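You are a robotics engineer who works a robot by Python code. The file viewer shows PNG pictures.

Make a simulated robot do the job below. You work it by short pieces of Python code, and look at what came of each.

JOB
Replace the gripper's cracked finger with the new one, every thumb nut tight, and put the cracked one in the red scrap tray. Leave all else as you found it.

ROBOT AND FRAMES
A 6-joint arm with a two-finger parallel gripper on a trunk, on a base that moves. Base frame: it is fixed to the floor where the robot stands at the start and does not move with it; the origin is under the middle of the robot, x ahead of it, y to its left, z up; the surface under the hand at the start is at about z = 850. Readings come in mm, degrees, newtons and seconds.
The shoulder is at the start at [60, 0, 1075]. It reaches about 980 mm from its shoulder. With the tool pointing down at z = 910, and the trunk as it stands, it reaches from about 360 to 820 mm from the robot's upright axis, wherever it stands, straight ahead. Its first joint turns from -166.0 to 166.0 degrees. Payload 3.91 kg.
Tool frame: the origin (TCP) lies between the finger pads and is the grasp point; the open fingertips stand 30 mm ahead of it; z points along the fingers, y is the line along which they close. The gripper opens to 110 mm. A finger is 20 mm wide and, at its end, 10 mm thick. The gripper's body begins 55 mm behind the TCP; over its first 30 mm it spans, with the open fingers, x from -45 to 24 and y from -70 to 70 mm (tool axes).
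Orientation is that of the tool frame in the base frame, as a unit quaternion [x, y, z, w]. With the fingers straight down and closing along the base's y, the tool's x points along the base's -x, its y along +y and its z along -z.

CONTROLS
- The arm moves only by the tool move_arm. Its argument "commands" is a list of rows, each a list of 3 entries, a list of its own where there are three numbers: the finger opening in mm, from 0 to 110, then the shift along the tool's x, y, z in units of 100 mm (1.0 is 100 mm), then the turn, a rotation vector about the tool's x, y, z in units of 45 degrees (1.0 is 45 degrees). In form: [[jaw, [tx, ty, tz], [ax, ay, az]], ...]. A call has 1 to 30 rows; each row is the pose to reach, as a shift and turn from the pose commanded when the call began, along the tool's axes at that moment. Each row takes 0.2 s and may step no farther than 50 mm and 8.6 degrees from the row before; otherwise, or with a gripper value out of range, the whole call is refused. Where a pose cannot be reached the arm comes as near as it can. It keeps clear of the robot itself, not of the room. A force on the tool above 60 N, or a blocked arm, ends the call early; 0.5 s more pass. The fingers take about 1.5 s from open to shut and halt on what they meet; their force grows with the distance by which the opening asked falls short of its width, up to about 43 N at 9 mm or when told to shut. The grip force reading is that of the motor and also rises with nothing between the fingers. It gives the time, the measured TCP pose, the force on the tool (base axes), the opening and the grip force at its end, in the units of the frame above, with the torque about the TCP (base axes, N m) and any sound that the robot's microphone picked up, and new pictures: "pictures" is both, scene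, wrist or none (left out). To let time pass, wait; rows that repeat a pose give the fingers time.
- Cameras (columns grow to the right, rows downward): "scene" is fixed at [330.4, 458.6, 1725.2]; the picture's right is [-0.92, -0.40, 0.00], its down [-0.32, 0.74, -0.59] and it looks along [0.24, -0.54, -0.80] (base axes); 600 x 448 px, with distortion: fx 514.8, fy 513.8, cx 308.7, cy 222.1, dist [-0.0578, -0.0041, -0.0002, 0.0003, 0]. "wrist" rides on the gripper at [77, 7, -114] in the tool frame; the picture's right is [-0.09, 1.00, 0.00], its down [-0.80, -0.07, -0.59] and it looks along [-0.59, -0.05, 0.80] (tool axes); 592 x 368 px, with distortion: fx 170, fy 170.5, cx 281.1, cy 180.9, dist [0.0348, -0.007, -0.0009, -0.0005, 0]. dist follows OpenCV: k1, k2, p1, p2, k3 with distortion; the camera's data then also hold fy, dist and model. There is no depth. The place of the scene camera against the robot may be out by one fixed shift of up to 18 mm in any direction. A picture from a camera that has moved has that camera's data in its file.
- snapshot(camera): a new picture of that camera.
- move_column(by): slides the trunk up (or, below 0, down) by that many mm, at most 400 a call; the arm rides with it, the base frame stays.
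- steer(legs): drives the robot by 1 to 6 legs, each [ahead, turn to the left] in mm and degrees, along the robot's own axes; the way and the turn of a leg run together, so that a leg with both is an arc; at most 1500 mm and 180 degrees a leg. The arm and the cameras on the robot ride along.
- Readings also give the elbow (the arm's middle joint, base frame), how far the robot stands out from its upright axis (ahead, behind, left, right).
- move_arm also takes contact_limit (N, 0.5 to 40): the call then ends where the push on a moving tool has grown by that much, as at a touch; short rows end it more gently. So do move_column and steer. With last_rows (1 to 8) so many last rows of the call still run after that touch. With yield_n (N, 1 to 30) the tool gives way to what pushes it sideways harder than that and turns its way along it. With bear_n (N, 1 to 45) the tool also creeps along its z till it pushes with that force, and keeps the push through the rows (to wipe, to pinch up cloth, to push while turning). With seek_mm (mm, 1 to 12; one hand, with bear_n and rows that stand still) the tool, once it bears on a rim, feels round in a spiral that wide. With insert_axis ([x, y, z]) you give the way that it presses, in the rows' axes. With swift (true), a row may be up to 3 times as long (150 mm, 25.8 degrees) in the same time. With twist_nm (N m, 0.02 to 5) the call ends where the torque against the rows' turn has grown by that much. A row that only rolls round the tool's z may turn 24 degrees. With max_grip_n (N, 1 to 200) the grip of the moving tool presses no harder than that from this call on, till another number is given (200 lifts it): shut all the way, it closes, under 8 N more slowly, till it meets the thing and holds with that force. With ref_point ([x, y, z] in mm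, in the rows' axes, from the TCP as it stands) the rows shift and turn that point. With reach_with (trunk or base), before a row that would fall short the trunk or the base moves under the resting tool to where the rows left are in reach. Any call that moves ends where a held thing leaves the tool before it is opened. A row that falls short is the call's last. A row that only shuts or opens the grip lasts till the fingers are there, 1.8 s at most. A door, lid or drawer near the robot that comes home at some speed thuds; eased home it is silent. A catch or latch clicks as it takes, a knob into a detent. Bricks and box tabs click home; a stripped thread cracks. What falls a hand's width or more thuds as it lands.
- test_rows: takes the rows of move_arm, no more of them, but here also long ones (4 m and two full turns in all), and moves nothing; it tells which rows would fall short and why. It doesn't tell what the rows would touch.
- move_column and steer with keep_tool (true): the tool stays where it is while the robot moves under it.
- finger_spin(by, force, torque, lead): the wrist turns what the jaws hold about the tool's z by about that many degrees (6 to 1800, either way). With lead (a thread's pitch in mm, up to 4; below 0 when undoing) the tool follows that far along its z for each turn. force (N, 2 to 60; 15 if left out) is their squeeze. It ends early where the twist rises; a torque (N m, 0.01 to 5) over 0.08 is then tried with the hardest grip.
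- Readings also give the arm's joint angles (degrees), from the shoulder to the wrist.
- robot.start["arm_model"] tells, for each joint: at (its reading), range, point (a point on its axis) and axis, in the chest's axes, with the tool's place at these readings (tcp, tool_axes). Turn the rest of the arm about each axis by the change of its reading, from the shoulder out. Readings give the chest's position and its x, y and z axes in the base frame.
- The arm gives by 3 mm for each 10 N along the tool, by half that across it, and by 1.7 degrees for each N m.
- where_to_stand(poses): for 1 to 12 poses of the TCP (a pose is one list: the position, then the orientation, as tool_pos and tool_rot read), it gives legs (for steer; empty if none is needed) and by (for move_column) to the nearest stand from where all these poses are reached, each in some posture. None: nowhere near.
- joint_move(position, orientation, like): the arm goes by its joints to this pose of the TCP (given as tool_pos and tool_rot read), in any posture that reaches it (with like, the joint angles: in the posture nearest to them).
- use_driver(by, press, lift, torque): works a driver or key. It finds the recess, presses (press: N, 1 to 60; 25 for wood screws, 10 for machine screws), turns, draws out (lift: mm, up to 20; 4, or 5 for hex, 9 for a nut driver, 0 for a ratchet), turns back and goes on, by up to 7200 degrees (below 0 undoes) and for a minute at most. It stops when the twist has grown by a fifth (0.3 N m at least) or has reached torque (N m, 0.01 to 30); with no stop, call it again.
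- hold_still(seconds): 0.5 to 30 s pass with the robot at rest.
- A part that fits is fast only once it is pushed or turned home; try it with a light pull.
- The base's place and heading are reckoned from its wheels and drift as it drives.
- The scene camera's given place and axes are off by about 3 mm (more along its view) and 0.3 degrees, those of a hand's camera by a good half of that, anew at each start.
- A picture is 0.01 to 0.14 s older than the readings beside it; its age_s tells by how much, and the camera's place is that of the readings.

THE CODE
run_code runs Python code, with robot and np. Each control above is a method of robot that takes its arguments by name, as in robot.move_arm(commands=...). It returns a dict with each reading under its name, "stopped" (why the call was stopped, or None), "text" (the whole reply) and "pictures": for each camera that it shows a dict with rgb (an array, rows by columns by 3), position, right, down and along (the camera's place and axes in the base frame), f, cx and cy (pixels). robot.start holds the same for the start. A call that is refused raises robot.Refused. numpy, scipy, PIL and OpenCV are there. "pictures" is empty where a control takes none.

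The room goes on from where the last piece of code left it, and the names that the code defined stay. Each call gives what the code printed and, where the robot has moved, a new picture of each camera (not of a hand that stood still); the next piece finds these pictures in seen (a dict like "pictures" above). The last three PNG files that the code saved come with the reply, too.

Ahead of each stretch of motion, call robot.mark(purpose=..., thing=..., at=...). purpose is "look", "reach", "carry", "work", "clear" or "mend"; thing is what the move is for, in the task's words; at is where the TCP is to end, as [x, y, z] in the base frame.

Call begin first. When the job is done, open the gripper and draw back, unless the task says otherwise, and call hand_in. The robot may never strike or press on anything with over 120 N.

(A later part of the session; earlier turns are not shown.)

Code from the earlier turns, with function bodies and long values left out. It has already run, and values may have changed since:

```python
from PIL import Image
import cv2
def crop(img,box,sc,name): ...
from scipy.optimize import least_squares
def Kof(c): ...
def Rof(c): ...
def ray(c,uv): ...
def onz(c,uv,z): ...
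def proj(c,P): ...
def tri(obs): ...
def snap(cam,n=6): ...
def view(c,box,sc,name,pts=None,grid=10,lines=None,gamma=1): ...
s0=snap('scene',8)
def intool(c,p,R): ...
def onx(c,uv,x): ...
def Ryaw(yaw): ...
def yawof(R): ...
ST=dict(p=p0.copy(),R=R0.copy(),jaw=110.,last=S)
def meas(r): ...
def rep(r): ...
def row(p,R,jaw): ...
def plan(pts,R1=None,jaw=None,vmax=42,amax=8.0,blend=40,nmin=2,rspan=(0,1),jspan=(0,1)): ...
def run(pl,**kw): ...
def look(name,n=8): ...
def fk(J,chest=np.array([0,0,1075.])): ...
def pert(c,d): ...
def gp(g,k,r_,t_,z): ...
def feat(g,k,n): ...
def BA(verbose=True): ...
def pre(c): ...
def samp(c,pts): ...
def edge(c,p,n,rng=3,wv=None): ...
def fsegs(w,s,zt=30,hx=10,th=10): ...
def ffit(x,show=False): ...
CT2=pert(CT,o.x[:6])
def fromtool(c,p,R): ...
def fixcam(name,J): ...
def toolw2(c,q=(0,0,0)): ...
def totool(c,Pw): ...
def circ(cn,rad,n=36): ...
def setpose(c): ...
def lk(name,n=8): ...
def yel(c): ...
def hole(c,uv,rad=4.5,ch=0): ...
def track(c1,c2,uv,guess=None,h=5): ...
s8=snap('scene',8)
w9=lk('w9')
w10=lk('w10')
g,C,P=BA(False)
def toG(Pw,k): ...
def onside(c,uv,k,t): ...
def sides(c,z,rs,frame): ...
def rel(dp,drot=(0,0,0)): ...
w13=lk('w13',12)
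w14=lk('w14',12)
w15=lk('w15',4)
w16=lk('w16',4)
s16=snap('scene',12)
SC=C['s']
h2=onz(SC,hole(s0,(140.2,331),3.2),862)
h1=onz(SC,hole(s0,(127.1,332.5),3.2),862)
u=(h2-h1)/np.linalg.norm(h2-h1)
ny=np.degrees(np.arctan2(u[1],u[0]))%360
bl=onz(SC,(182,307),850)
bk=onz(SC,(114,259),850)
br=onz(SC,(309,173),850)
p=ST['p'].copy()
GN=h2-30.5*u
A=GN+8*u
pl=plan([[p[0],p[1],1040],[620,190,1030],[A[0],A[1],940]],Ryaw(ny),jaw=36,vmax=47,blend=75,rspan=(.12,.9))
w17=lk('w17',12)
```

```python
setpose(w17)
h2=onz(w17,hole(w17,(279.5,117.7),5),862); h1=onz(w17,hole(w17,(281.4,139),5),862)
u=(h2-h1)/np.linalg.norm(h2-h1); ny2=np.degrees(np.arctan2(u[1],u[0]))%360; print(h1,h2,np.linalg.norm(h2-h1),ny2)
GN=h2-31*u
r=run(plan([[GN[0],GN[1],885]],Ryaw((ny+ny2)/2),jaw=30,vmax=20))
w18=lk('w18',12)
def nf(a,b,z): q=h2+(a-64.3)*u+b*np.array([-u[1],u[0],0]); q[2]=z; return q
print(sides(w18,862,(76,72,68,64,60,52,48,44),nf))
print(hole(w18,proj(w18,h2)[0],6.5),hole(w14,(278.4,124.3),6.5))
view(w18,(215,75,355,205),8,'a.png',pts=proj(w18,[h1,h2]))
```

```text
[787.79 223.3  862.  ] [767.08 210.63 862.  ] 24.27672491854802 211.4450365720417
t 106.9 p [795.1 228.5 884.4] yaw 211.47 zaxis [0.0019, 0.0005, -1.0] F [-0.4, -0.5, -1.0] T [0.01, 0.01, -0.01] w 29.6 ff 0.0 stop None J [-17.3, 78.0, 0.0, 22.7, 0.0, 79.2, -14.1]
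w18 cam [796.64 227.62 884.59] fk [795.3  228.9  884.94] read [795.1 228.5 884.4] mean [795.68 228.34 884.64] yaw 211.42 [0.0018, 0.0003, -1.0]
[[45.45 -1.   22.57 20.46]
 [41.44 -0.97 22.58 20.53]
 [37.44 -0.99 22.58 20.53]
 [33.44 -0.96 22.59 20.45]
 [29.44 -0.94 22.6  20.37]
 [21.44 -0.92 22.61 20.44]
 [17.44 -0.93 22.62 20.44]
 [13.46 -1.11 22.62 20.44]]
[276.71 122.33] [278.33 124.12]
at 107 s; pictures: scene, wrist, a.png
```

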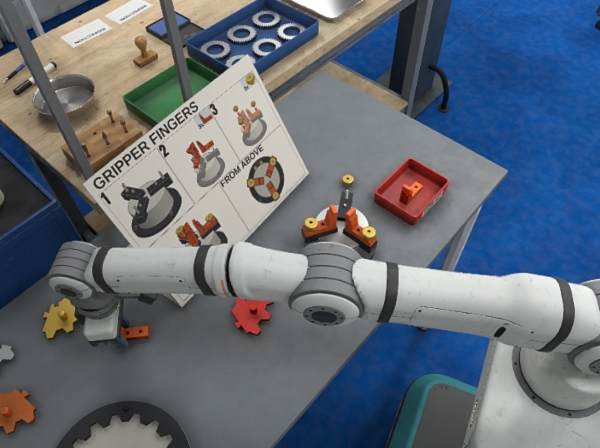

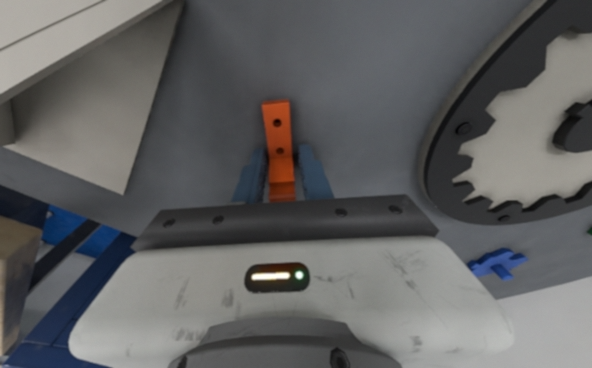

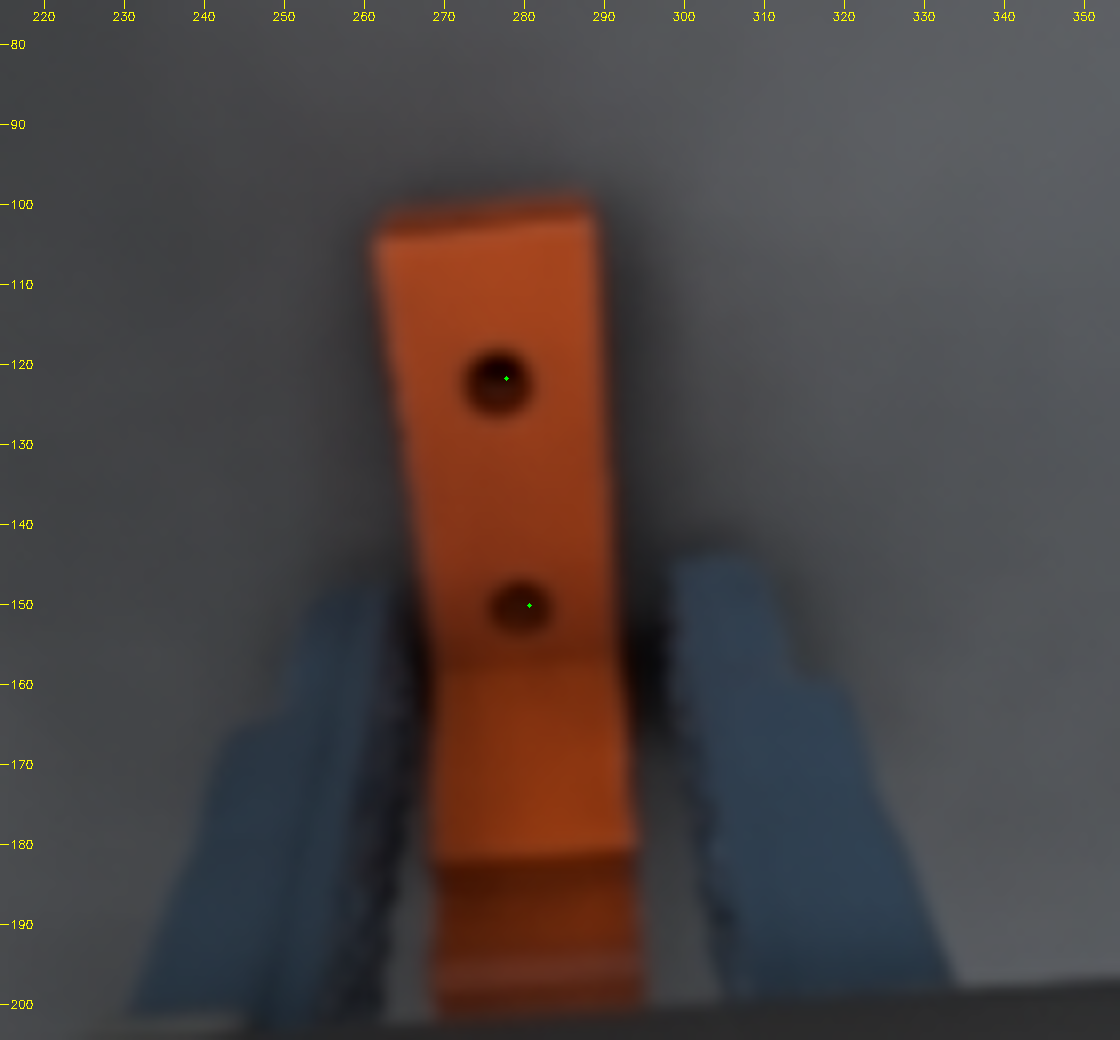

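```python
setpose(w18); p=ST['p'].copy()
r=run([(p,ST['R'],10)])
w19=lk('w19',8); hh=hole(w19,(278,122.3),6.5); print(hh)
assert 18<r['gripper_width']<22
xs=totool(w19,onz(w19,hh,862)); print('stud hole in tool',xs)
T=gp(g,0,64.34-xs[0],0,987)
robot.mark(purpose='carry',thing="new finger",at=[T[0],T[1],956])
pl=plan([p+[-8,0,45],[630,190,1035],[T[0],T[1],1045],T],Ryaw(282.6),jaw=10,vmax=44,blend=45,rspan=(.15,.88))
print(len(pl),robot.test_rows(commands=[row(*q) for q in pl])['text'])
r=run(pl)
w20=lk('w20',16); s20=snap('scene',8)
view(w20,(215,75,355,205),8,'a.png')
view(s20,(315,155,385,235),13,'b.png')
```

```text
t 107.7 p [796.  229.7 884.5] yaw 211.47 zaxis [0.0019, 0.0005, -1.0] F [0.3, -0.3, 1.2] T [-0.01, 0.0, -0.01] w 19.8 ff 43.0 stop None J [-17.3, 78.3, 0.0, 22.0, 0.0, 79.6, -14.1]
w19 cam [795.31 229.23 885.45] fk [795.73 229.03 885.44] read [796.  229.7 884.5] mean [795.68 229.32 885.13] yaw 211.43 [0.0012, 0.0011, -1.0]
[277.93 121.13]
stud hole in tool [34.06 -0.1  23.08]
17 every row is in reach
t 111.5 p [ 515.4 -158.6  986.8] yaw 282.66 zaxis [-0.0047, 0.0037, -1.0] F [0.4, 0.3, -0.3] T [-0.01, 0.03, -0.01] w 19.8 ff 43.1 stop None J [19.3, 23.5, 0.0, 111.5, 0.2, 45.4, -122.0]
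w20 cam [ 515.04 -159.68  987.89] fk [ 514.18 -158.61  987.07] read [ 515.4 -158.6  986.8] mean [ 514.87 -158.97  987.25] yaw 282.63 [-0.0046, 0.0038, -1.0]
at 111 s; pictures: scene, wrist, a.png, b.png
```

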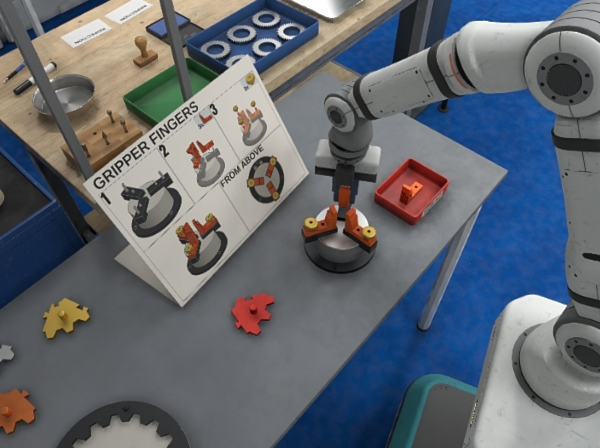

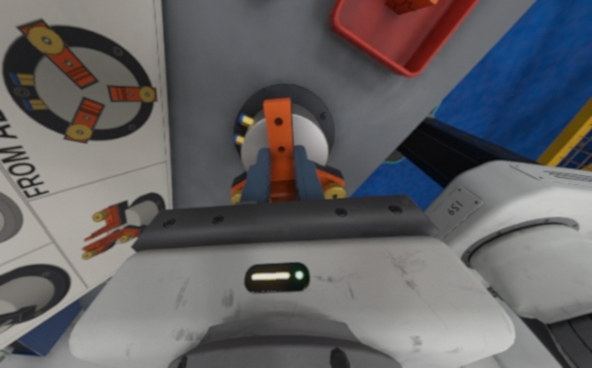

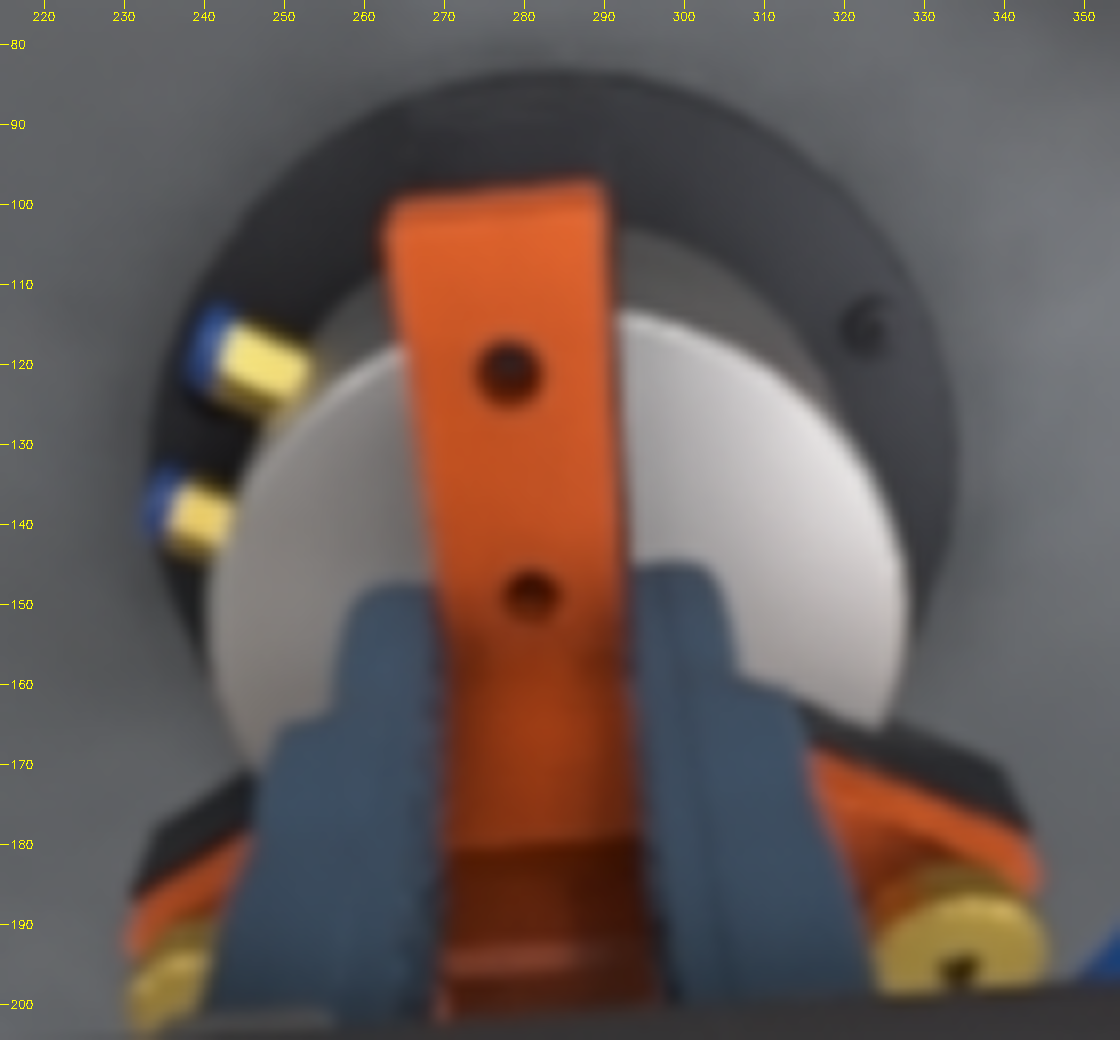

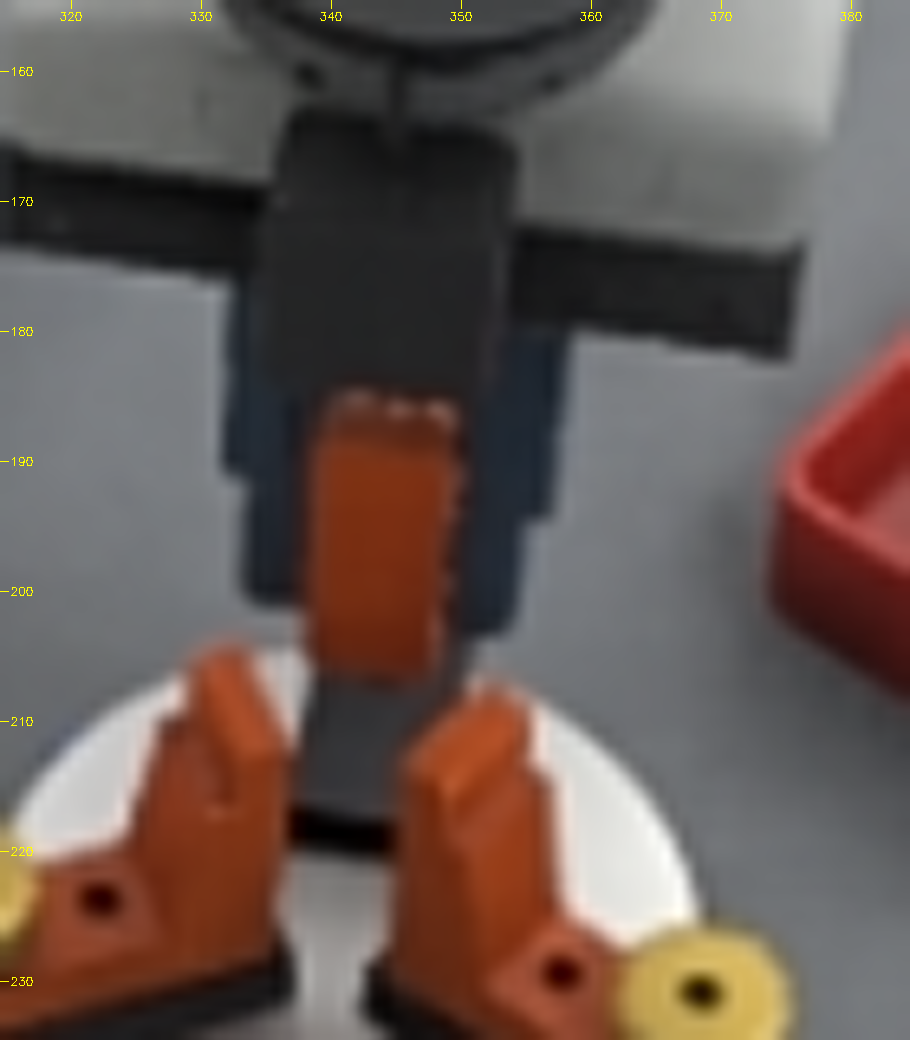

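```python
ref=dict(C['w11']); STUD=onz(ref,(277.4,116.6),944.5); DOW=onz(ref,(279.9,137.9),933.3)
print(STUD,DOW)
def onplane(c,uv,o,n):
    d=ray(c,uv); return c['position']+d*((o-c['position'])@n)/(d@n)
ncard=np.cross(br-bl,onz(SC,(83,184),1122)-bl)
FR=[((239.5,120),885,5),((249,124),885,5),((233.5,140),885,5),((239,143),885,4),((321.5,117.5),860,5),((409,76),884,6),((333,24),884,6),((339,174),909,4),((343,183),925,3.5)]
XR=[(uv,onz(ref,uv,z),h) for uv,z,h in FR]
for uv in[(40,42),(145,97),(76,134),(108,95),(85,80),(88,107),(20,100),(110,218),(85,253),(30,186),(123,59)]: XR.append((uv,onplane(ref,uv,bl,ncard),7))
def circle_pts(c,cn,rad,angs,rng=2.5):
    out=[]
    for a in np.radians(angs):
        q=proj(c,[cn+rr*np.array([np.cos(a+da),np.sin(a+da),0]) for rr,da in((rad,0),(rad,.01))]); t=q[1]-q[0]; n=np.array([-t[1],t[0]])/np.linalg.norm(t)
        e,m,ok=edge(c,q[0],n,rng); out.append((e,n,m,ok))
    return out
ER=[]
for z,rad,angs in((910,52,list(np.arange(195,262,6))+list(np.arange(303,325,5))),(859,73,list(np.arange(205,325,6)))):
    for e,n,m,ok in circle_pts(ref,np.array([g[0],g[1],z]),rad,angs,4):
        if ok: ER.append((onz(ref,e,z),n))
print([round(float(np.linalg.norm(e[0][:2]-g[:2])),1) for e in ER])
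def locate(c,XR=XR,ER=ER,ref=ref,show=True):
    X=np.array([x[1] for x in XR]); U=np.array([track(ref,c,uv,proj(c,Pw)[0],h) for uv,Pw,h in XR])
    sg=np.array([.15 if x[2]<7 else .35 for x in XR])[:,None]
    pr=np.array([1.]*3+[.12]*3)
    o=least_squares(lambda d:np.r_[((proj(pert(c,d),X)-U)/sg).ravel(),d/pr],np.zeros(6),loss='cauchy'); c2=pert(c,o.x)
    if len(ER):
        EX=np.array([e[0] for e in ER]); EN=np.array([e[1] for e in ER]); EU=np.array([edge(c,q,n,1.5)[0] for q,n in zip(proj(c2,EX),EN)])
        o=least_squares(lambda d:np.r_[((proj(pert(c,d),X)-U)/sg).ravel(),((proj(pert(c,d),EX)-EU)*EN).sum(1)/.2,d/pr],o.x,loss='cauchy')
    if show: print('d',o.x,'res',o.fun.round(1))
    return pert(c,o.x)
c14=locate(w14); c20=locate(w20)
def toolpt(uv,z): d=ray(CT2,uv); return CT2['position']+d*(z-CT2['position'][2])/d[2]
for c,zt in((c14,24),(c20,23.1)):
    ht=toolpt(hole(c,(278,122.5),6.5),zt); hb=toolw2(c,ht+[0,0,12]); print('hole tool',ht,'bottom world',hb,'vs stud',toG(hb,0)-toG(STUD,0),'yaw',yawof(Rof(c).T@Rof(CT2)),(Rof(c).T@Rof(CT2))[:,2].round(4).tolist())
print(toolpt(hole(w20,(281,149),5),23.1))
```

```text
[ 520.99 -191.7   944.5 ] [ 515.87 -168.3   933.3 ]
[54.4, 54.8, 54.8, 54.8, 54.8, 54.9, 55.2, 55.0, 55.1, 55.2, 55.3, 55.4, 55.3, 55.3, 55.2, 55.2, 55.9, 75.6, 75.6, 75.9, 76.1, 76.1, 75.5, 75.9, 76.2, 76.3, 76.4, 76.5, 76.6, 69.3, 76.2, 75.9, 75.6, 75.1]
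d [-0.15 -0.4  -0.73 -0.07  0.07 -0.04] res [ 0.  -0.5  0.4  0.8  0.2 -0.7 -1.   0.  -0.8  1.9 -0.3  0.3  0.  -0.2
  0.5  0.2 -0.1 -0.5  0.1  0.2  0.3  0.2  0.   0.2 -0.1 -0.2  0.4  0.1
 -0.2 -0.1  0.1  0.3  0.2 -0.2 -0.4  0.1 -0.4  0.2  0.1 -0.2  0.   0.
 -1.  -0.5 -0.5 -0.4  0.1  0.6  0.1  0.1 -0.4 -0.5 -0.5  0.5 -0.5  0.4
  1.9  1.4  0.4  0.9  0.9  0.9 -0.1 -0.1  0.9 -0.1  0.4 -0.1 -0.1 -6.1
  0.4 -0.6  0.4 -0.1 -0.1 -0.4 -0.7 -0.6  0.6 -0.3]
d [ 0.01  0.52  1.13 -0.04  0.08 -0.01] res [-0.6  0.7  0.6  0.5 -0.2 -0.9 -1.8 -0.5 -1.1  0.8 -0.  -0.4  0.2  0.4
  0.1  0.1 -0.2  0.2 -0.   0.2  0.1  0.2 -0.   0.  -0.1  0.   0.1  0.1
 -0.1 -0.1  0.1  0.   0.2 -0.1 -0.3 -0.  -0.1 -0.1  0.   0.1 -0.1 -0.1
 -0.6 -0.1 -0.1 -0.6 -0.1  0.4  0.4 -0.1  0.4 -0.6 -0.5  0.   0.  -6.9
 -6.4 -0.1  0.4  0.9  1.4  0.9 -0.7 -0.7  0.8  0.3  0.3  0.8  0.9 -7.1
  0.4 -0.6  0.5 -1.5  0.   0.5  1.1 -0.3  0.7 -0.1]
hole tool [31.43 -0.05 24.  ] bottom world [ 521.42 -190.74  950.34] vs stud [-0.84  0.63  5.84] yaw 282.47064435277696 [0.0038, 0.0049, -1.0]
hole tool [34.04  0.08 23.1 ] bottom world [ 521.88 -191.63  953.1 ] vs stud [0.13 0.88 8.6 ] yaw 282.6109627938045 [-0.0061, 0.0032, -1.0]
[10.33  0.15 23.1 ]
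at 111 s; pictures: none, as the robot has not moved
```

```python
setpose(c20); p=ST['p']+gp(g,0,-.4,-.6,0)-gp(g,0,0,0,0)
r=run([(p-[0,0,dz],ST['R'],10) for dz in(2,4.5,6.5,7.7,8.7,9.7,11,13,15)],contact_limit=4)
w21=lk('w21',16); c21=locate(w21,show=False)
def status(c):
    ht=toolpt(hole(c,(278,121.5),6.5),23.1); hb=toolw2(c,np.array([34.04,.08,35.1])); print('hole tool',ht,'bottom world',hb,'vs stud',toG(hb,0)-toG(STUD,0),'yaw',yawof(Rof(c).T@Rof(CT2)),(Rof(c).T@Rof(CT2))[:,2].round(4).tolist())
status(c21)
view(w21,(215,75,355,205),8,'a.png')
```

```text
t 113.6 p [ 513.4 -158.4  972.6] yaw 282.66 zaxis [-0.0047, 0.0037, -1.0] F [-0.5, 0.3, -0.5] T [0.01, -0.02, 0.02] w 19.8 ff 43.3 stop None J [19.4, 24.7, 0.0, 112.4, 0.2, 43.1, -122.1]
w21 cam [ 514.16 -160.09  973.34] fk [ 513.18 -159.17  972.52] read [ 513.4 -158.4  972.6] mean [ 513.58 -159.22  972.82] yaw 282.57 [-0.0038, 0.0036, -1.0]
hole tool [33.91  0.   23.1 ] bottom world [ 520.48 -192.14  937.4 ] vs stud [ 0.32 -0.59 -7.1 ] yaw 282.74040815501814 [-0.0022, 0.0031, -1.0]
at 114 s; pictures: scene, wrist, a.png
```

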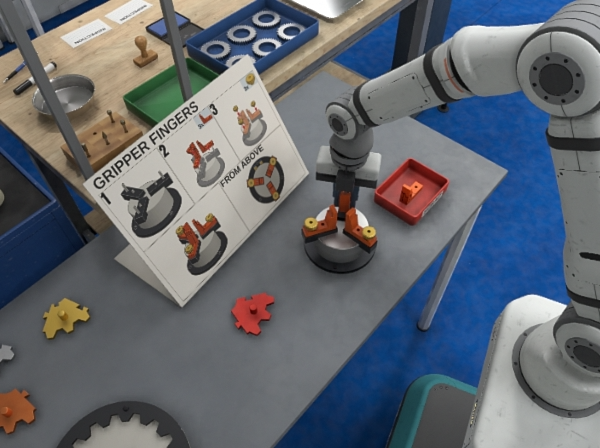

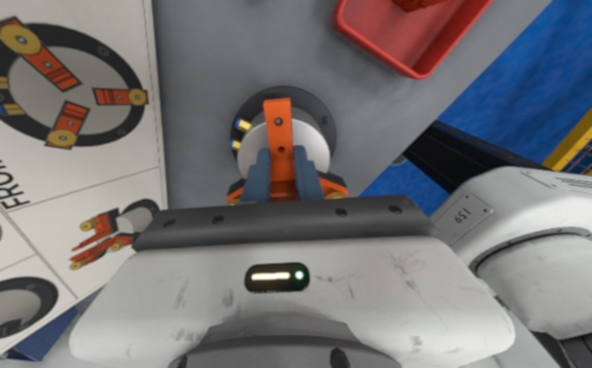

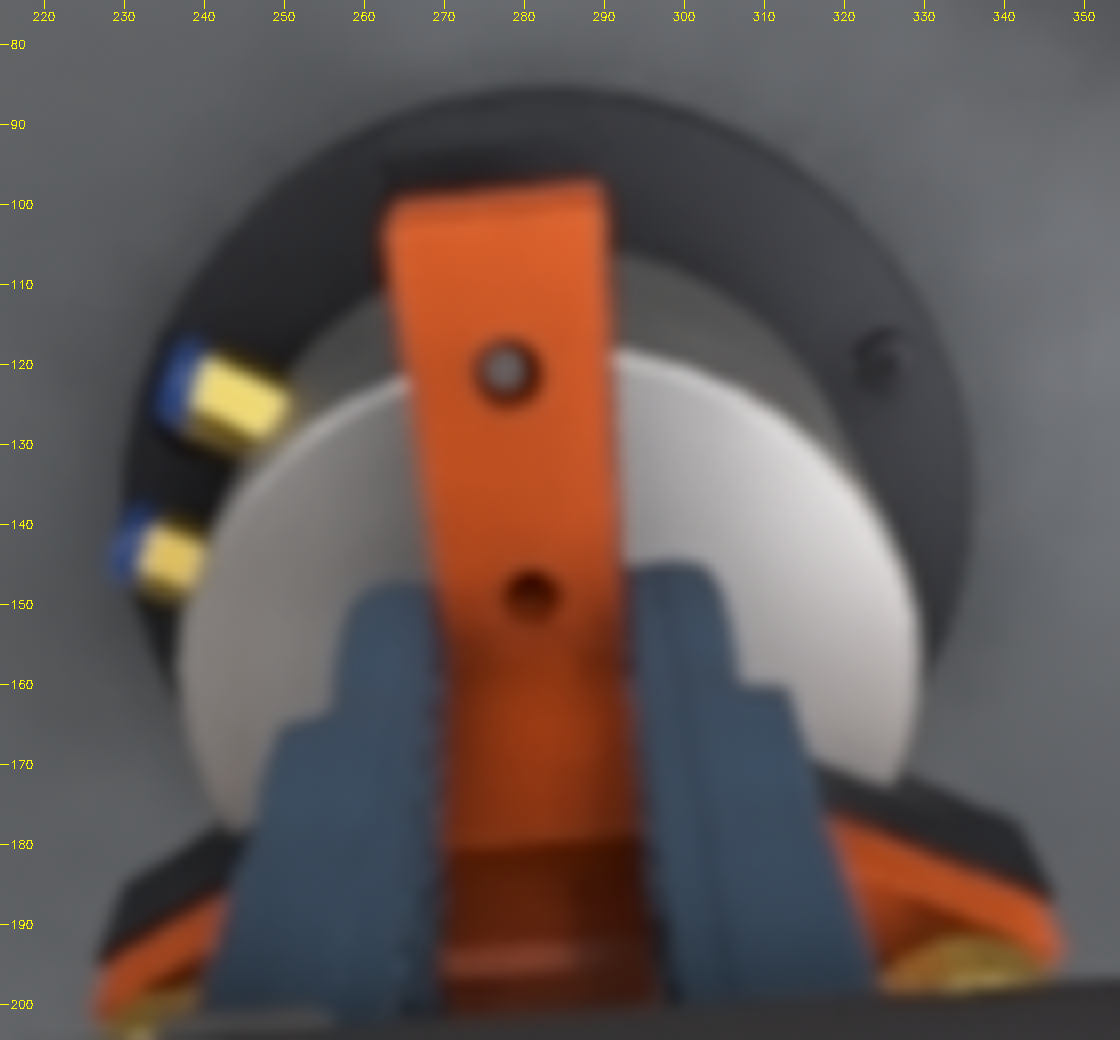

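```python
setpose(c21); p=ST['p']+gp(g,0,-.1,.3,0)-gp(g,0,0,0,0)
r=run([(p-[0,0,dz],ST['R'],10) for dz in(3,6,8,9.5,11,12.5,14,15,16,17,18,19,20)],contact_limit=8)
w22=lk('w22',16); c22=locate(w22,show=False); status(c22); s22=snap('scene',8)
c13=locate(w13,show=False); print(toolw2(c13),toolw2(c22))
view(w22,(215,75,355,205),8,'a.png')
a=np.hstack([cv2.resize(c['rgb'][180:230,325:365],None,fx=14,fy=14,interpolation=cv2.INTER_CUBIC) for c in(s0,s22)]); Image.fromarray(a).save('b.png')
```

```text
t 116.7 p [ 513.3 -158.5  956.8] yaw 282.66 zaxis [-0.0031, 0.0025, -1.0] F [0.2, -0.2, 1.2] T [-0.08, -0.03, 0.0] w 19.8 ff 42.7 stop stopped in row 13: the force on the tool changed by as much as was asked; the commanded pose now lies on the row's line, as far along as the tool got J [19.3, 26.2, 0.0, 112.9, 0.1, 41.1, -122.0]
w22 cam [ 514.11 -160.61  958.19] fk [ 513.65 -158.72  957.52] read [ 513.3 -158.5  956.8] mean [ 513.69 -159.28  957.5 ] yaw 282.60 [-0.0027, 0.0027, -1.0]
hole tool [29.41 -1.02 23.1 ] bottom world [ 520.83 -192.26  922.32] vs stud [  0.52  -0.28 -22.18] yaw 282.6358321813906 [-0.0048, 0.0028, -1.0]
[ 514.28 -160.71  957.65] [ 513.63 -159.13  957.55]
at 117 s; pictures: scene, wrist, a.png, b.png
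```

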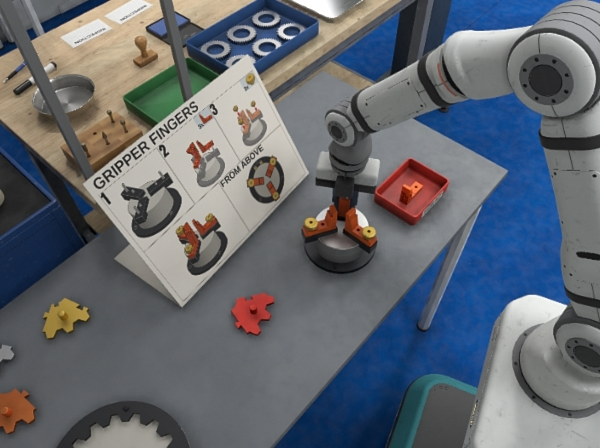

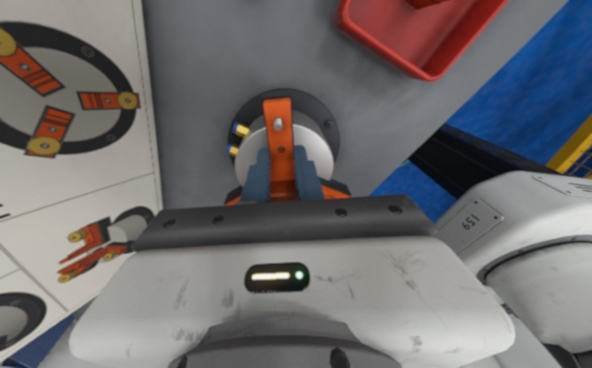

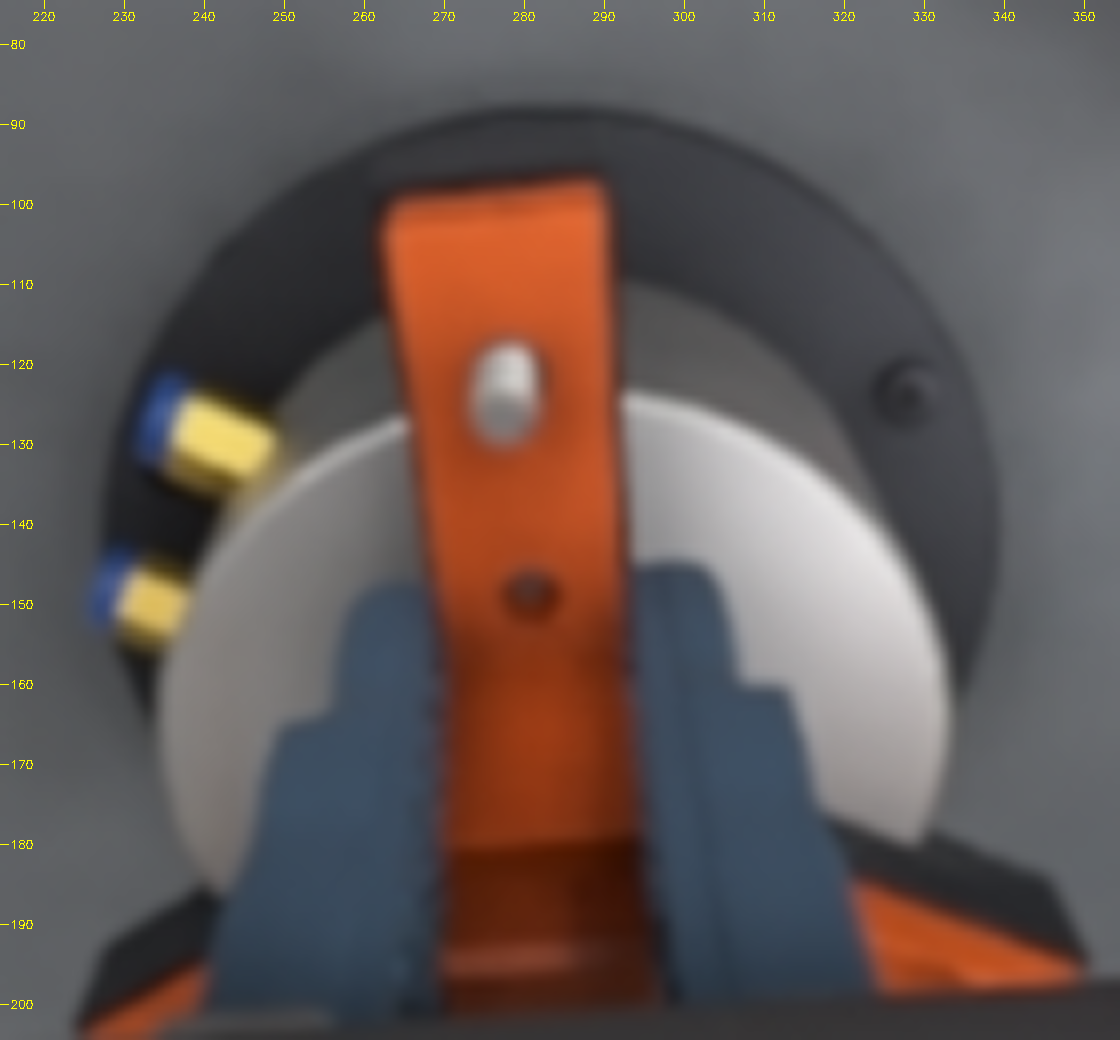

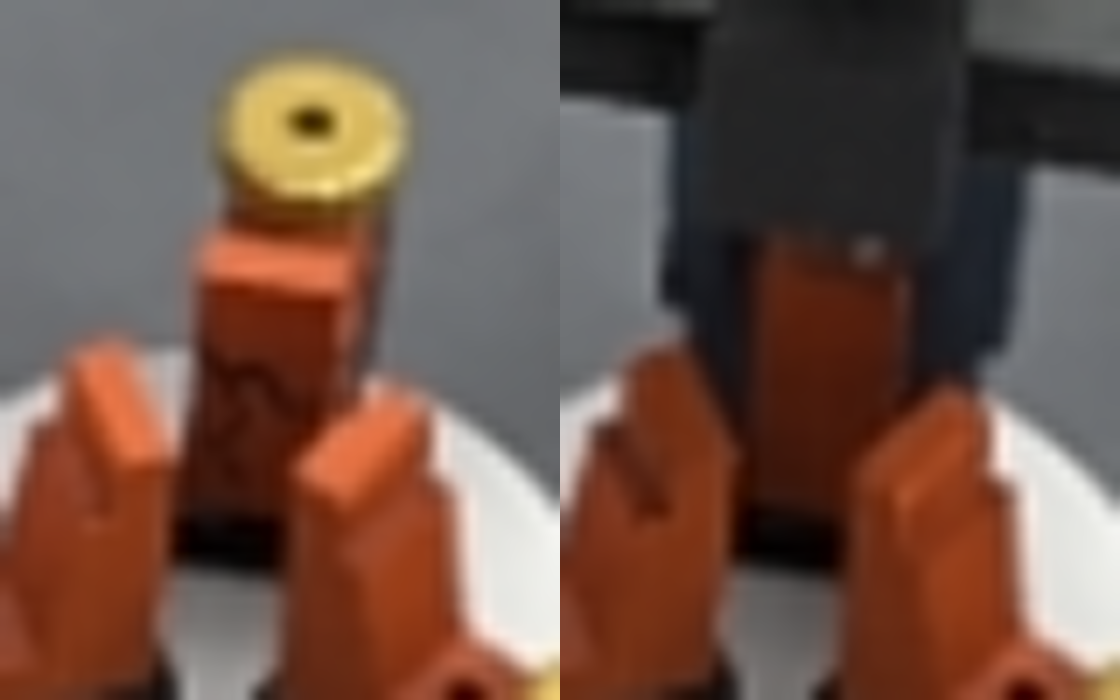

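```python
setpose(c22); p=ST['p'].copy()
robot.mark(purpose='clear',thing="new finger",at=(p+[0,0,40]).tolist())
r=run([(p,ST['R'],38)])
NP=(onz(w9,(281.82,161.39),866.2)+onz(w10,(282.46,161.16),866.2)+onz(SC,hole(s16,(347.5,178.1),2.8),866.2))/3; print(NP,onz(SC,hole(s16,(347.5,178.1),2.8),866.2))
robot.mark(purpose='reach',thing="thumb nut",at=[NP[0],NP[1],886.5])
r=run(plan([[p[0],p[1],1008],[NP[0],NP[1],1008],[NP[0],NP[1],900]],Ryaw(282.6),jaw=38,vmax=35,blend=40))
w23=lk('w23',8); s23=snap('scene',10)
NP2=onz(w23,hole(w23,proj(w23,NP)[0],5.5),866.2); print(NP2,totool(w23,NP2))
view(w23,(240,110,330,200),8,'a.png',pts=proj(w23,[NP]))
a=np.hstack([cv2.resize(c['rgb'][180:230,325:365],None,fx=14,fy=14,interpolation=cv2.INTER_CUBIC) for c in(s8,s23)]); Image.fromarray(a).save('b.png')
```

```text
t 117.2 p [ 513.1 -158.7  957.3] yaw 282.66 zaxis [-0.0031, 0.0025, -1.0] F [0.4, -0.1, 0.4] T [0.01, 0.02, 0.05] w 37.4 ff 0.0 stop None J [19.4, 26.1, 0.0, 113.1, 0.1, 41.0, -122.1]
[ 551.85 -288.3   866.2 ] [ 551.98 -288.66  866.2 ]
t 119.7 p [ 552.7 -286.6  898.8] yaw 282.66 zaxis [-0.0031, 0.0025, -1.0] F [0.1, -0.5, 0.2] T [-0.05, 0.0, 0.01] w 37.4 ff 0.0 stop None J [30.3, 41.3, 0.0, 96.0, 0.1, 42.9, -133.0]
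w23 cam [ 552.64 -290.68  900.02] fk [ 552.53 -287.66  899.52] read [ 552.7 -286.6  898.8] mean [ 552.62 -288.31  899.44] yaw 282.61 [-0.0026, 0.0021, -1.0]
[ 552.16 -288.22  866.2 ] [-0.1   0.36 33.25]
at 120 s; pictures: scene, wrist, a.png, b.png
```

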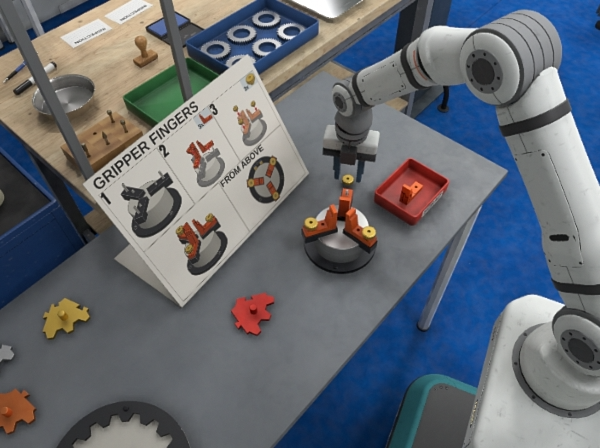

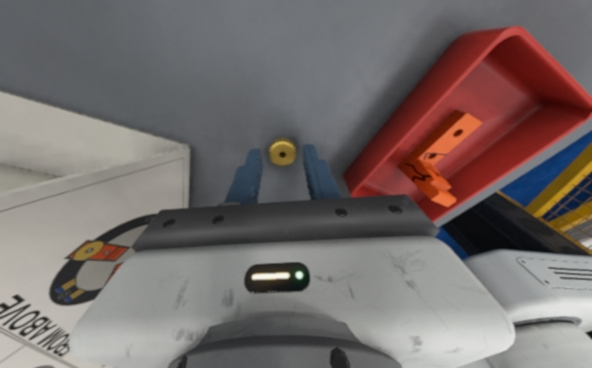

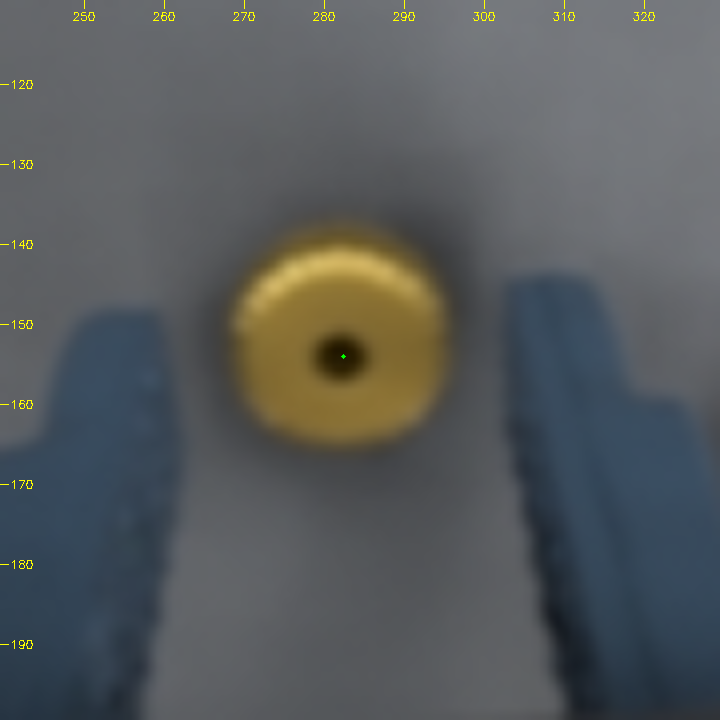

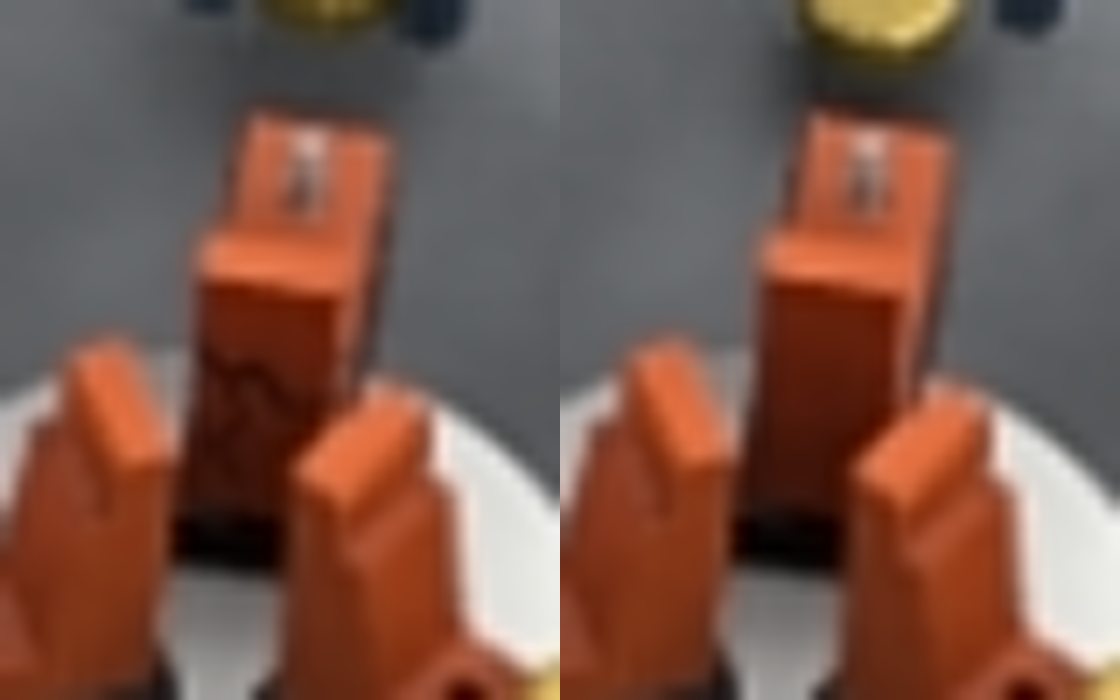

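```python
setpose(w23); q=np.array([NP2[0],NP2[1],886.3])
r=run(plan([q],jaw=33,vmax=8)+[(q,ST['R'],19.5)])
w24=lk('w24',8); hh=hole(w24,(281.8,161.3),5.5); nt=toolpt(hh,w24['bp'][2]-866.2); print(hh,nt)
assert 23<r['gripper_width']<27
setpose(w24); p=ST['p'].copy()
N0=feat(g,0,'nut'); T=np.array([N0[0],N0[1],987])-Ryaw(225)@np.array([nt[0],nt[1],0])
robot.mark(purpose='carry',thing="thumb nut",at=[T[0],T[1],975])
r=run(plan([[p[0],p[1],1012],[T[0],T[1],1012],T],Ryaw(225),jaw=19.5,vmax=33,blend=40,rspan=(.1,.92)))
w25=lk('w25',16); s25=snap('scene',8)
view(w25,(240,75,440,205),6,'a.png')
```

```text
t 121.3 p [ 551.  -286.6  885.6] yaw 282.66 zaxis [-0.0059, 0.0022, -1.0] F [0.3, -0.7, 0.5] T [0.0, -0.01, -0.03] w 24.7 ff 25.7 stop None J [30.3, 42.5, 0.0, 96.3, 0.0, 41.4, -133.0]
w24 cam [ 552.   -287.91  886.57] fk [ 551.69 -287.44  886.12] read [ 551.  -286.6  885.6] mean [ 551.56 -287.32  886.1 ] yaw 282.63 [-0.0042, 0.0018, -1.0]
[281.77 160.92] [ 0.25 -0.02 19.9 ]
t 123.9 p [ 520.4 -191.9  986.4] yaw 225.03 zaxis [0.0026, -0.0011, -1.0] F [0.2, -0.6, -0.2] T [0.01, 0.07, 0.01] w 24.7 ff 25.3 stop None J [22.7, 25.3, 0.0, 108.5, 0.1, 46.1, -67.7]
w25 cam [ 520.45 -192.76  986.31] fk [ 520.11 -192.28  986.89] read [ 520.4 -191.9  986.4] mean [ 520.32 -192.31  986.53] yaw 224.99 [0.0015, -0.0007, -1.0]
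at 124 s; pictures: scene, wrist, a.png
```

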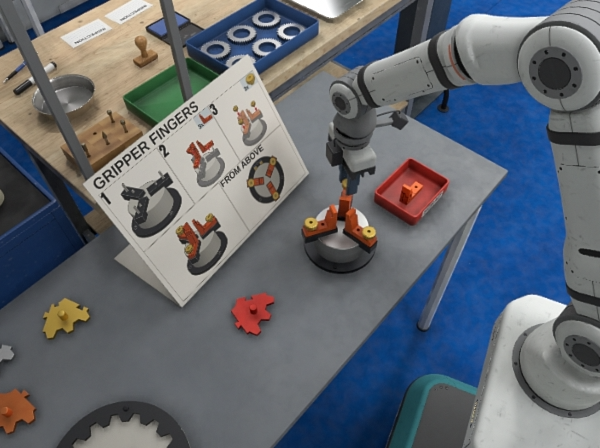

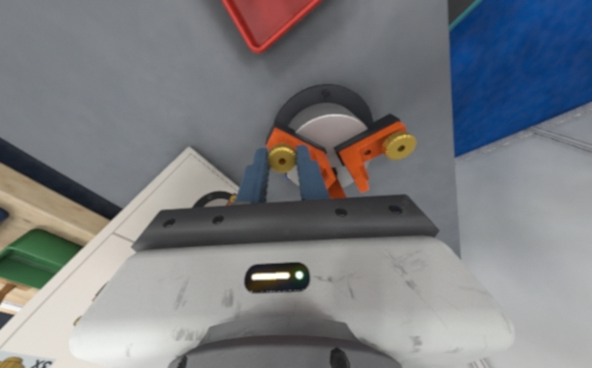

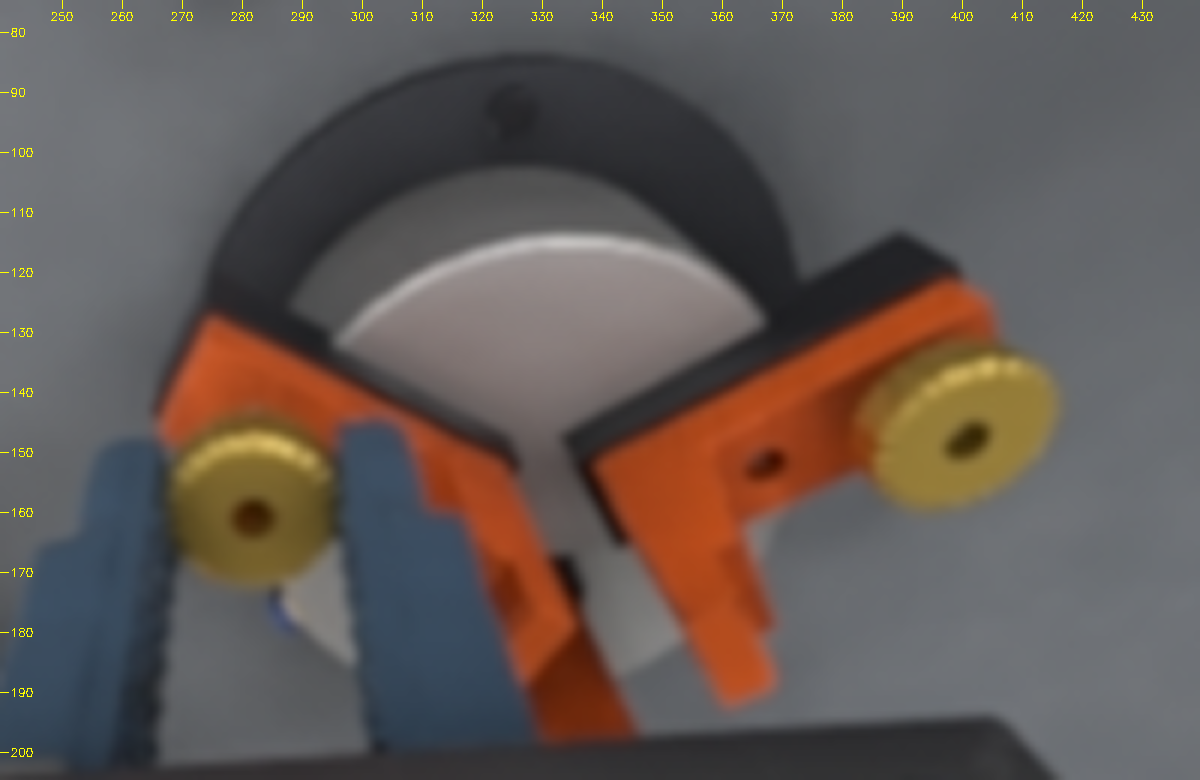

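```python
def mkref(c,pts,ext=()):
    XR_=[(tuple(proj(c,Pw)[0]),Pw,h) for Pw,h in pts]; ER_=[]
    for z,rad,angs in((910,55,np.arange(185,262,6)),(859,76,np.arange(185,262,6))):
        for e,n,m,ok in circle_pts(c,np.array([g[0],g[1],z]),rad,angs,2.5):
            if ok: ER_.append((onz(c,e,z),n))
    return XR_,ER_,c
r4=C['w4']; PT=[(onz(r4,uv,z),5) for uv,z in [((413.46,155.63),950.5),((375.1,159.1),933.3),((255,50),884),((184,151),851),((398.5,116.5),903),((337,153),910),((297,136.5),910),((326,96),860)]]
RF2=mkref(C['w2'],PT); RF4=mkref(r4,PT)
def nutstat(w):
    out=[]
    for RF,uv in((RF2,(281.47,145.61)),(RF4,(282.46,161.86))):
        c=locate(w,*RF,show=False); ax=onz(RF[2],uv,950.4); nb=toolw2(c,nt+[0,0,16]); print('nut bottom',nb,'minus axis',nb[:2]-ax[:2],(Rof(c).T@Rof(CT2))[:,2].round(4).tolist()); out.append(nb[:2]-ax[:2])
    print('hole px',hole(w,(281.8,161),5.5))
    return c,np.mean(out,0)
c25,off=nutstat(w25)
```

```text
nut bottom [ 520.6  -192.75  950.88] minus axis [-0.46 -1.08] [0.0031, 0.0001, -1.0]
nut bottom [ 520.54 -192.83  951.01] minus axis [-0.6  -1.25] [0.0025, -0.0015, -1.0]
hole px [281.85 160.8 ]
at 124 s; pictures: none, as the robot has not moved
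```

```python
setpose(c25); p=ST['p']+np.r_[-off*.75,0]
r=run([(p-[0,0,dz],ST['R'],19.5) for dz in(1.5,3.5,5,6,7,8,9,10,11,12,13,14,15)],contact_limit=4)
w26=lk('w26',16); c26,off=nutstat(w26)
view(w26,(240,75,440,205),6,'a.png')
```

```text
t 126.9 p [ 521.4 -191.5  973.2] yaw 225.03 zaxis [0.0037, 0.0015, -1.0] F [2.3, 1.0, -1.9] T [0.02, -0.01, 0.0] w 24.4 ff 25.7 stop stopped in row 12: the force on the tool changed by as much as was asked; the commanded pose now lies on the row's line, as far along as the tool got J [22.5, 26.4, 0.0, 109.0, 0.2, 44.4, -67.7]
w26 cam [ 521.37 -191.94  974.27] fk [ 521.29 -190.62  974.79] read [ 521.4 -191.5  973.2] mean [ 521.35 -191.35  974.09] yaw 225.05 [0.0034, 0.0004, -1.0]
nut bottom [ 521.33 -191.44  938.08] minus axis [0.27 0.23] [0.0037, 0.0008, -1.0]
nut bottom [ 521.23 -191.6   938.25] minus axis [ 0.09 -0.02] [0.0035, -0.0008, -1.0]
hole px [281.73 161.01]
at 127 s; pictures: scene, wrist, a.png
```

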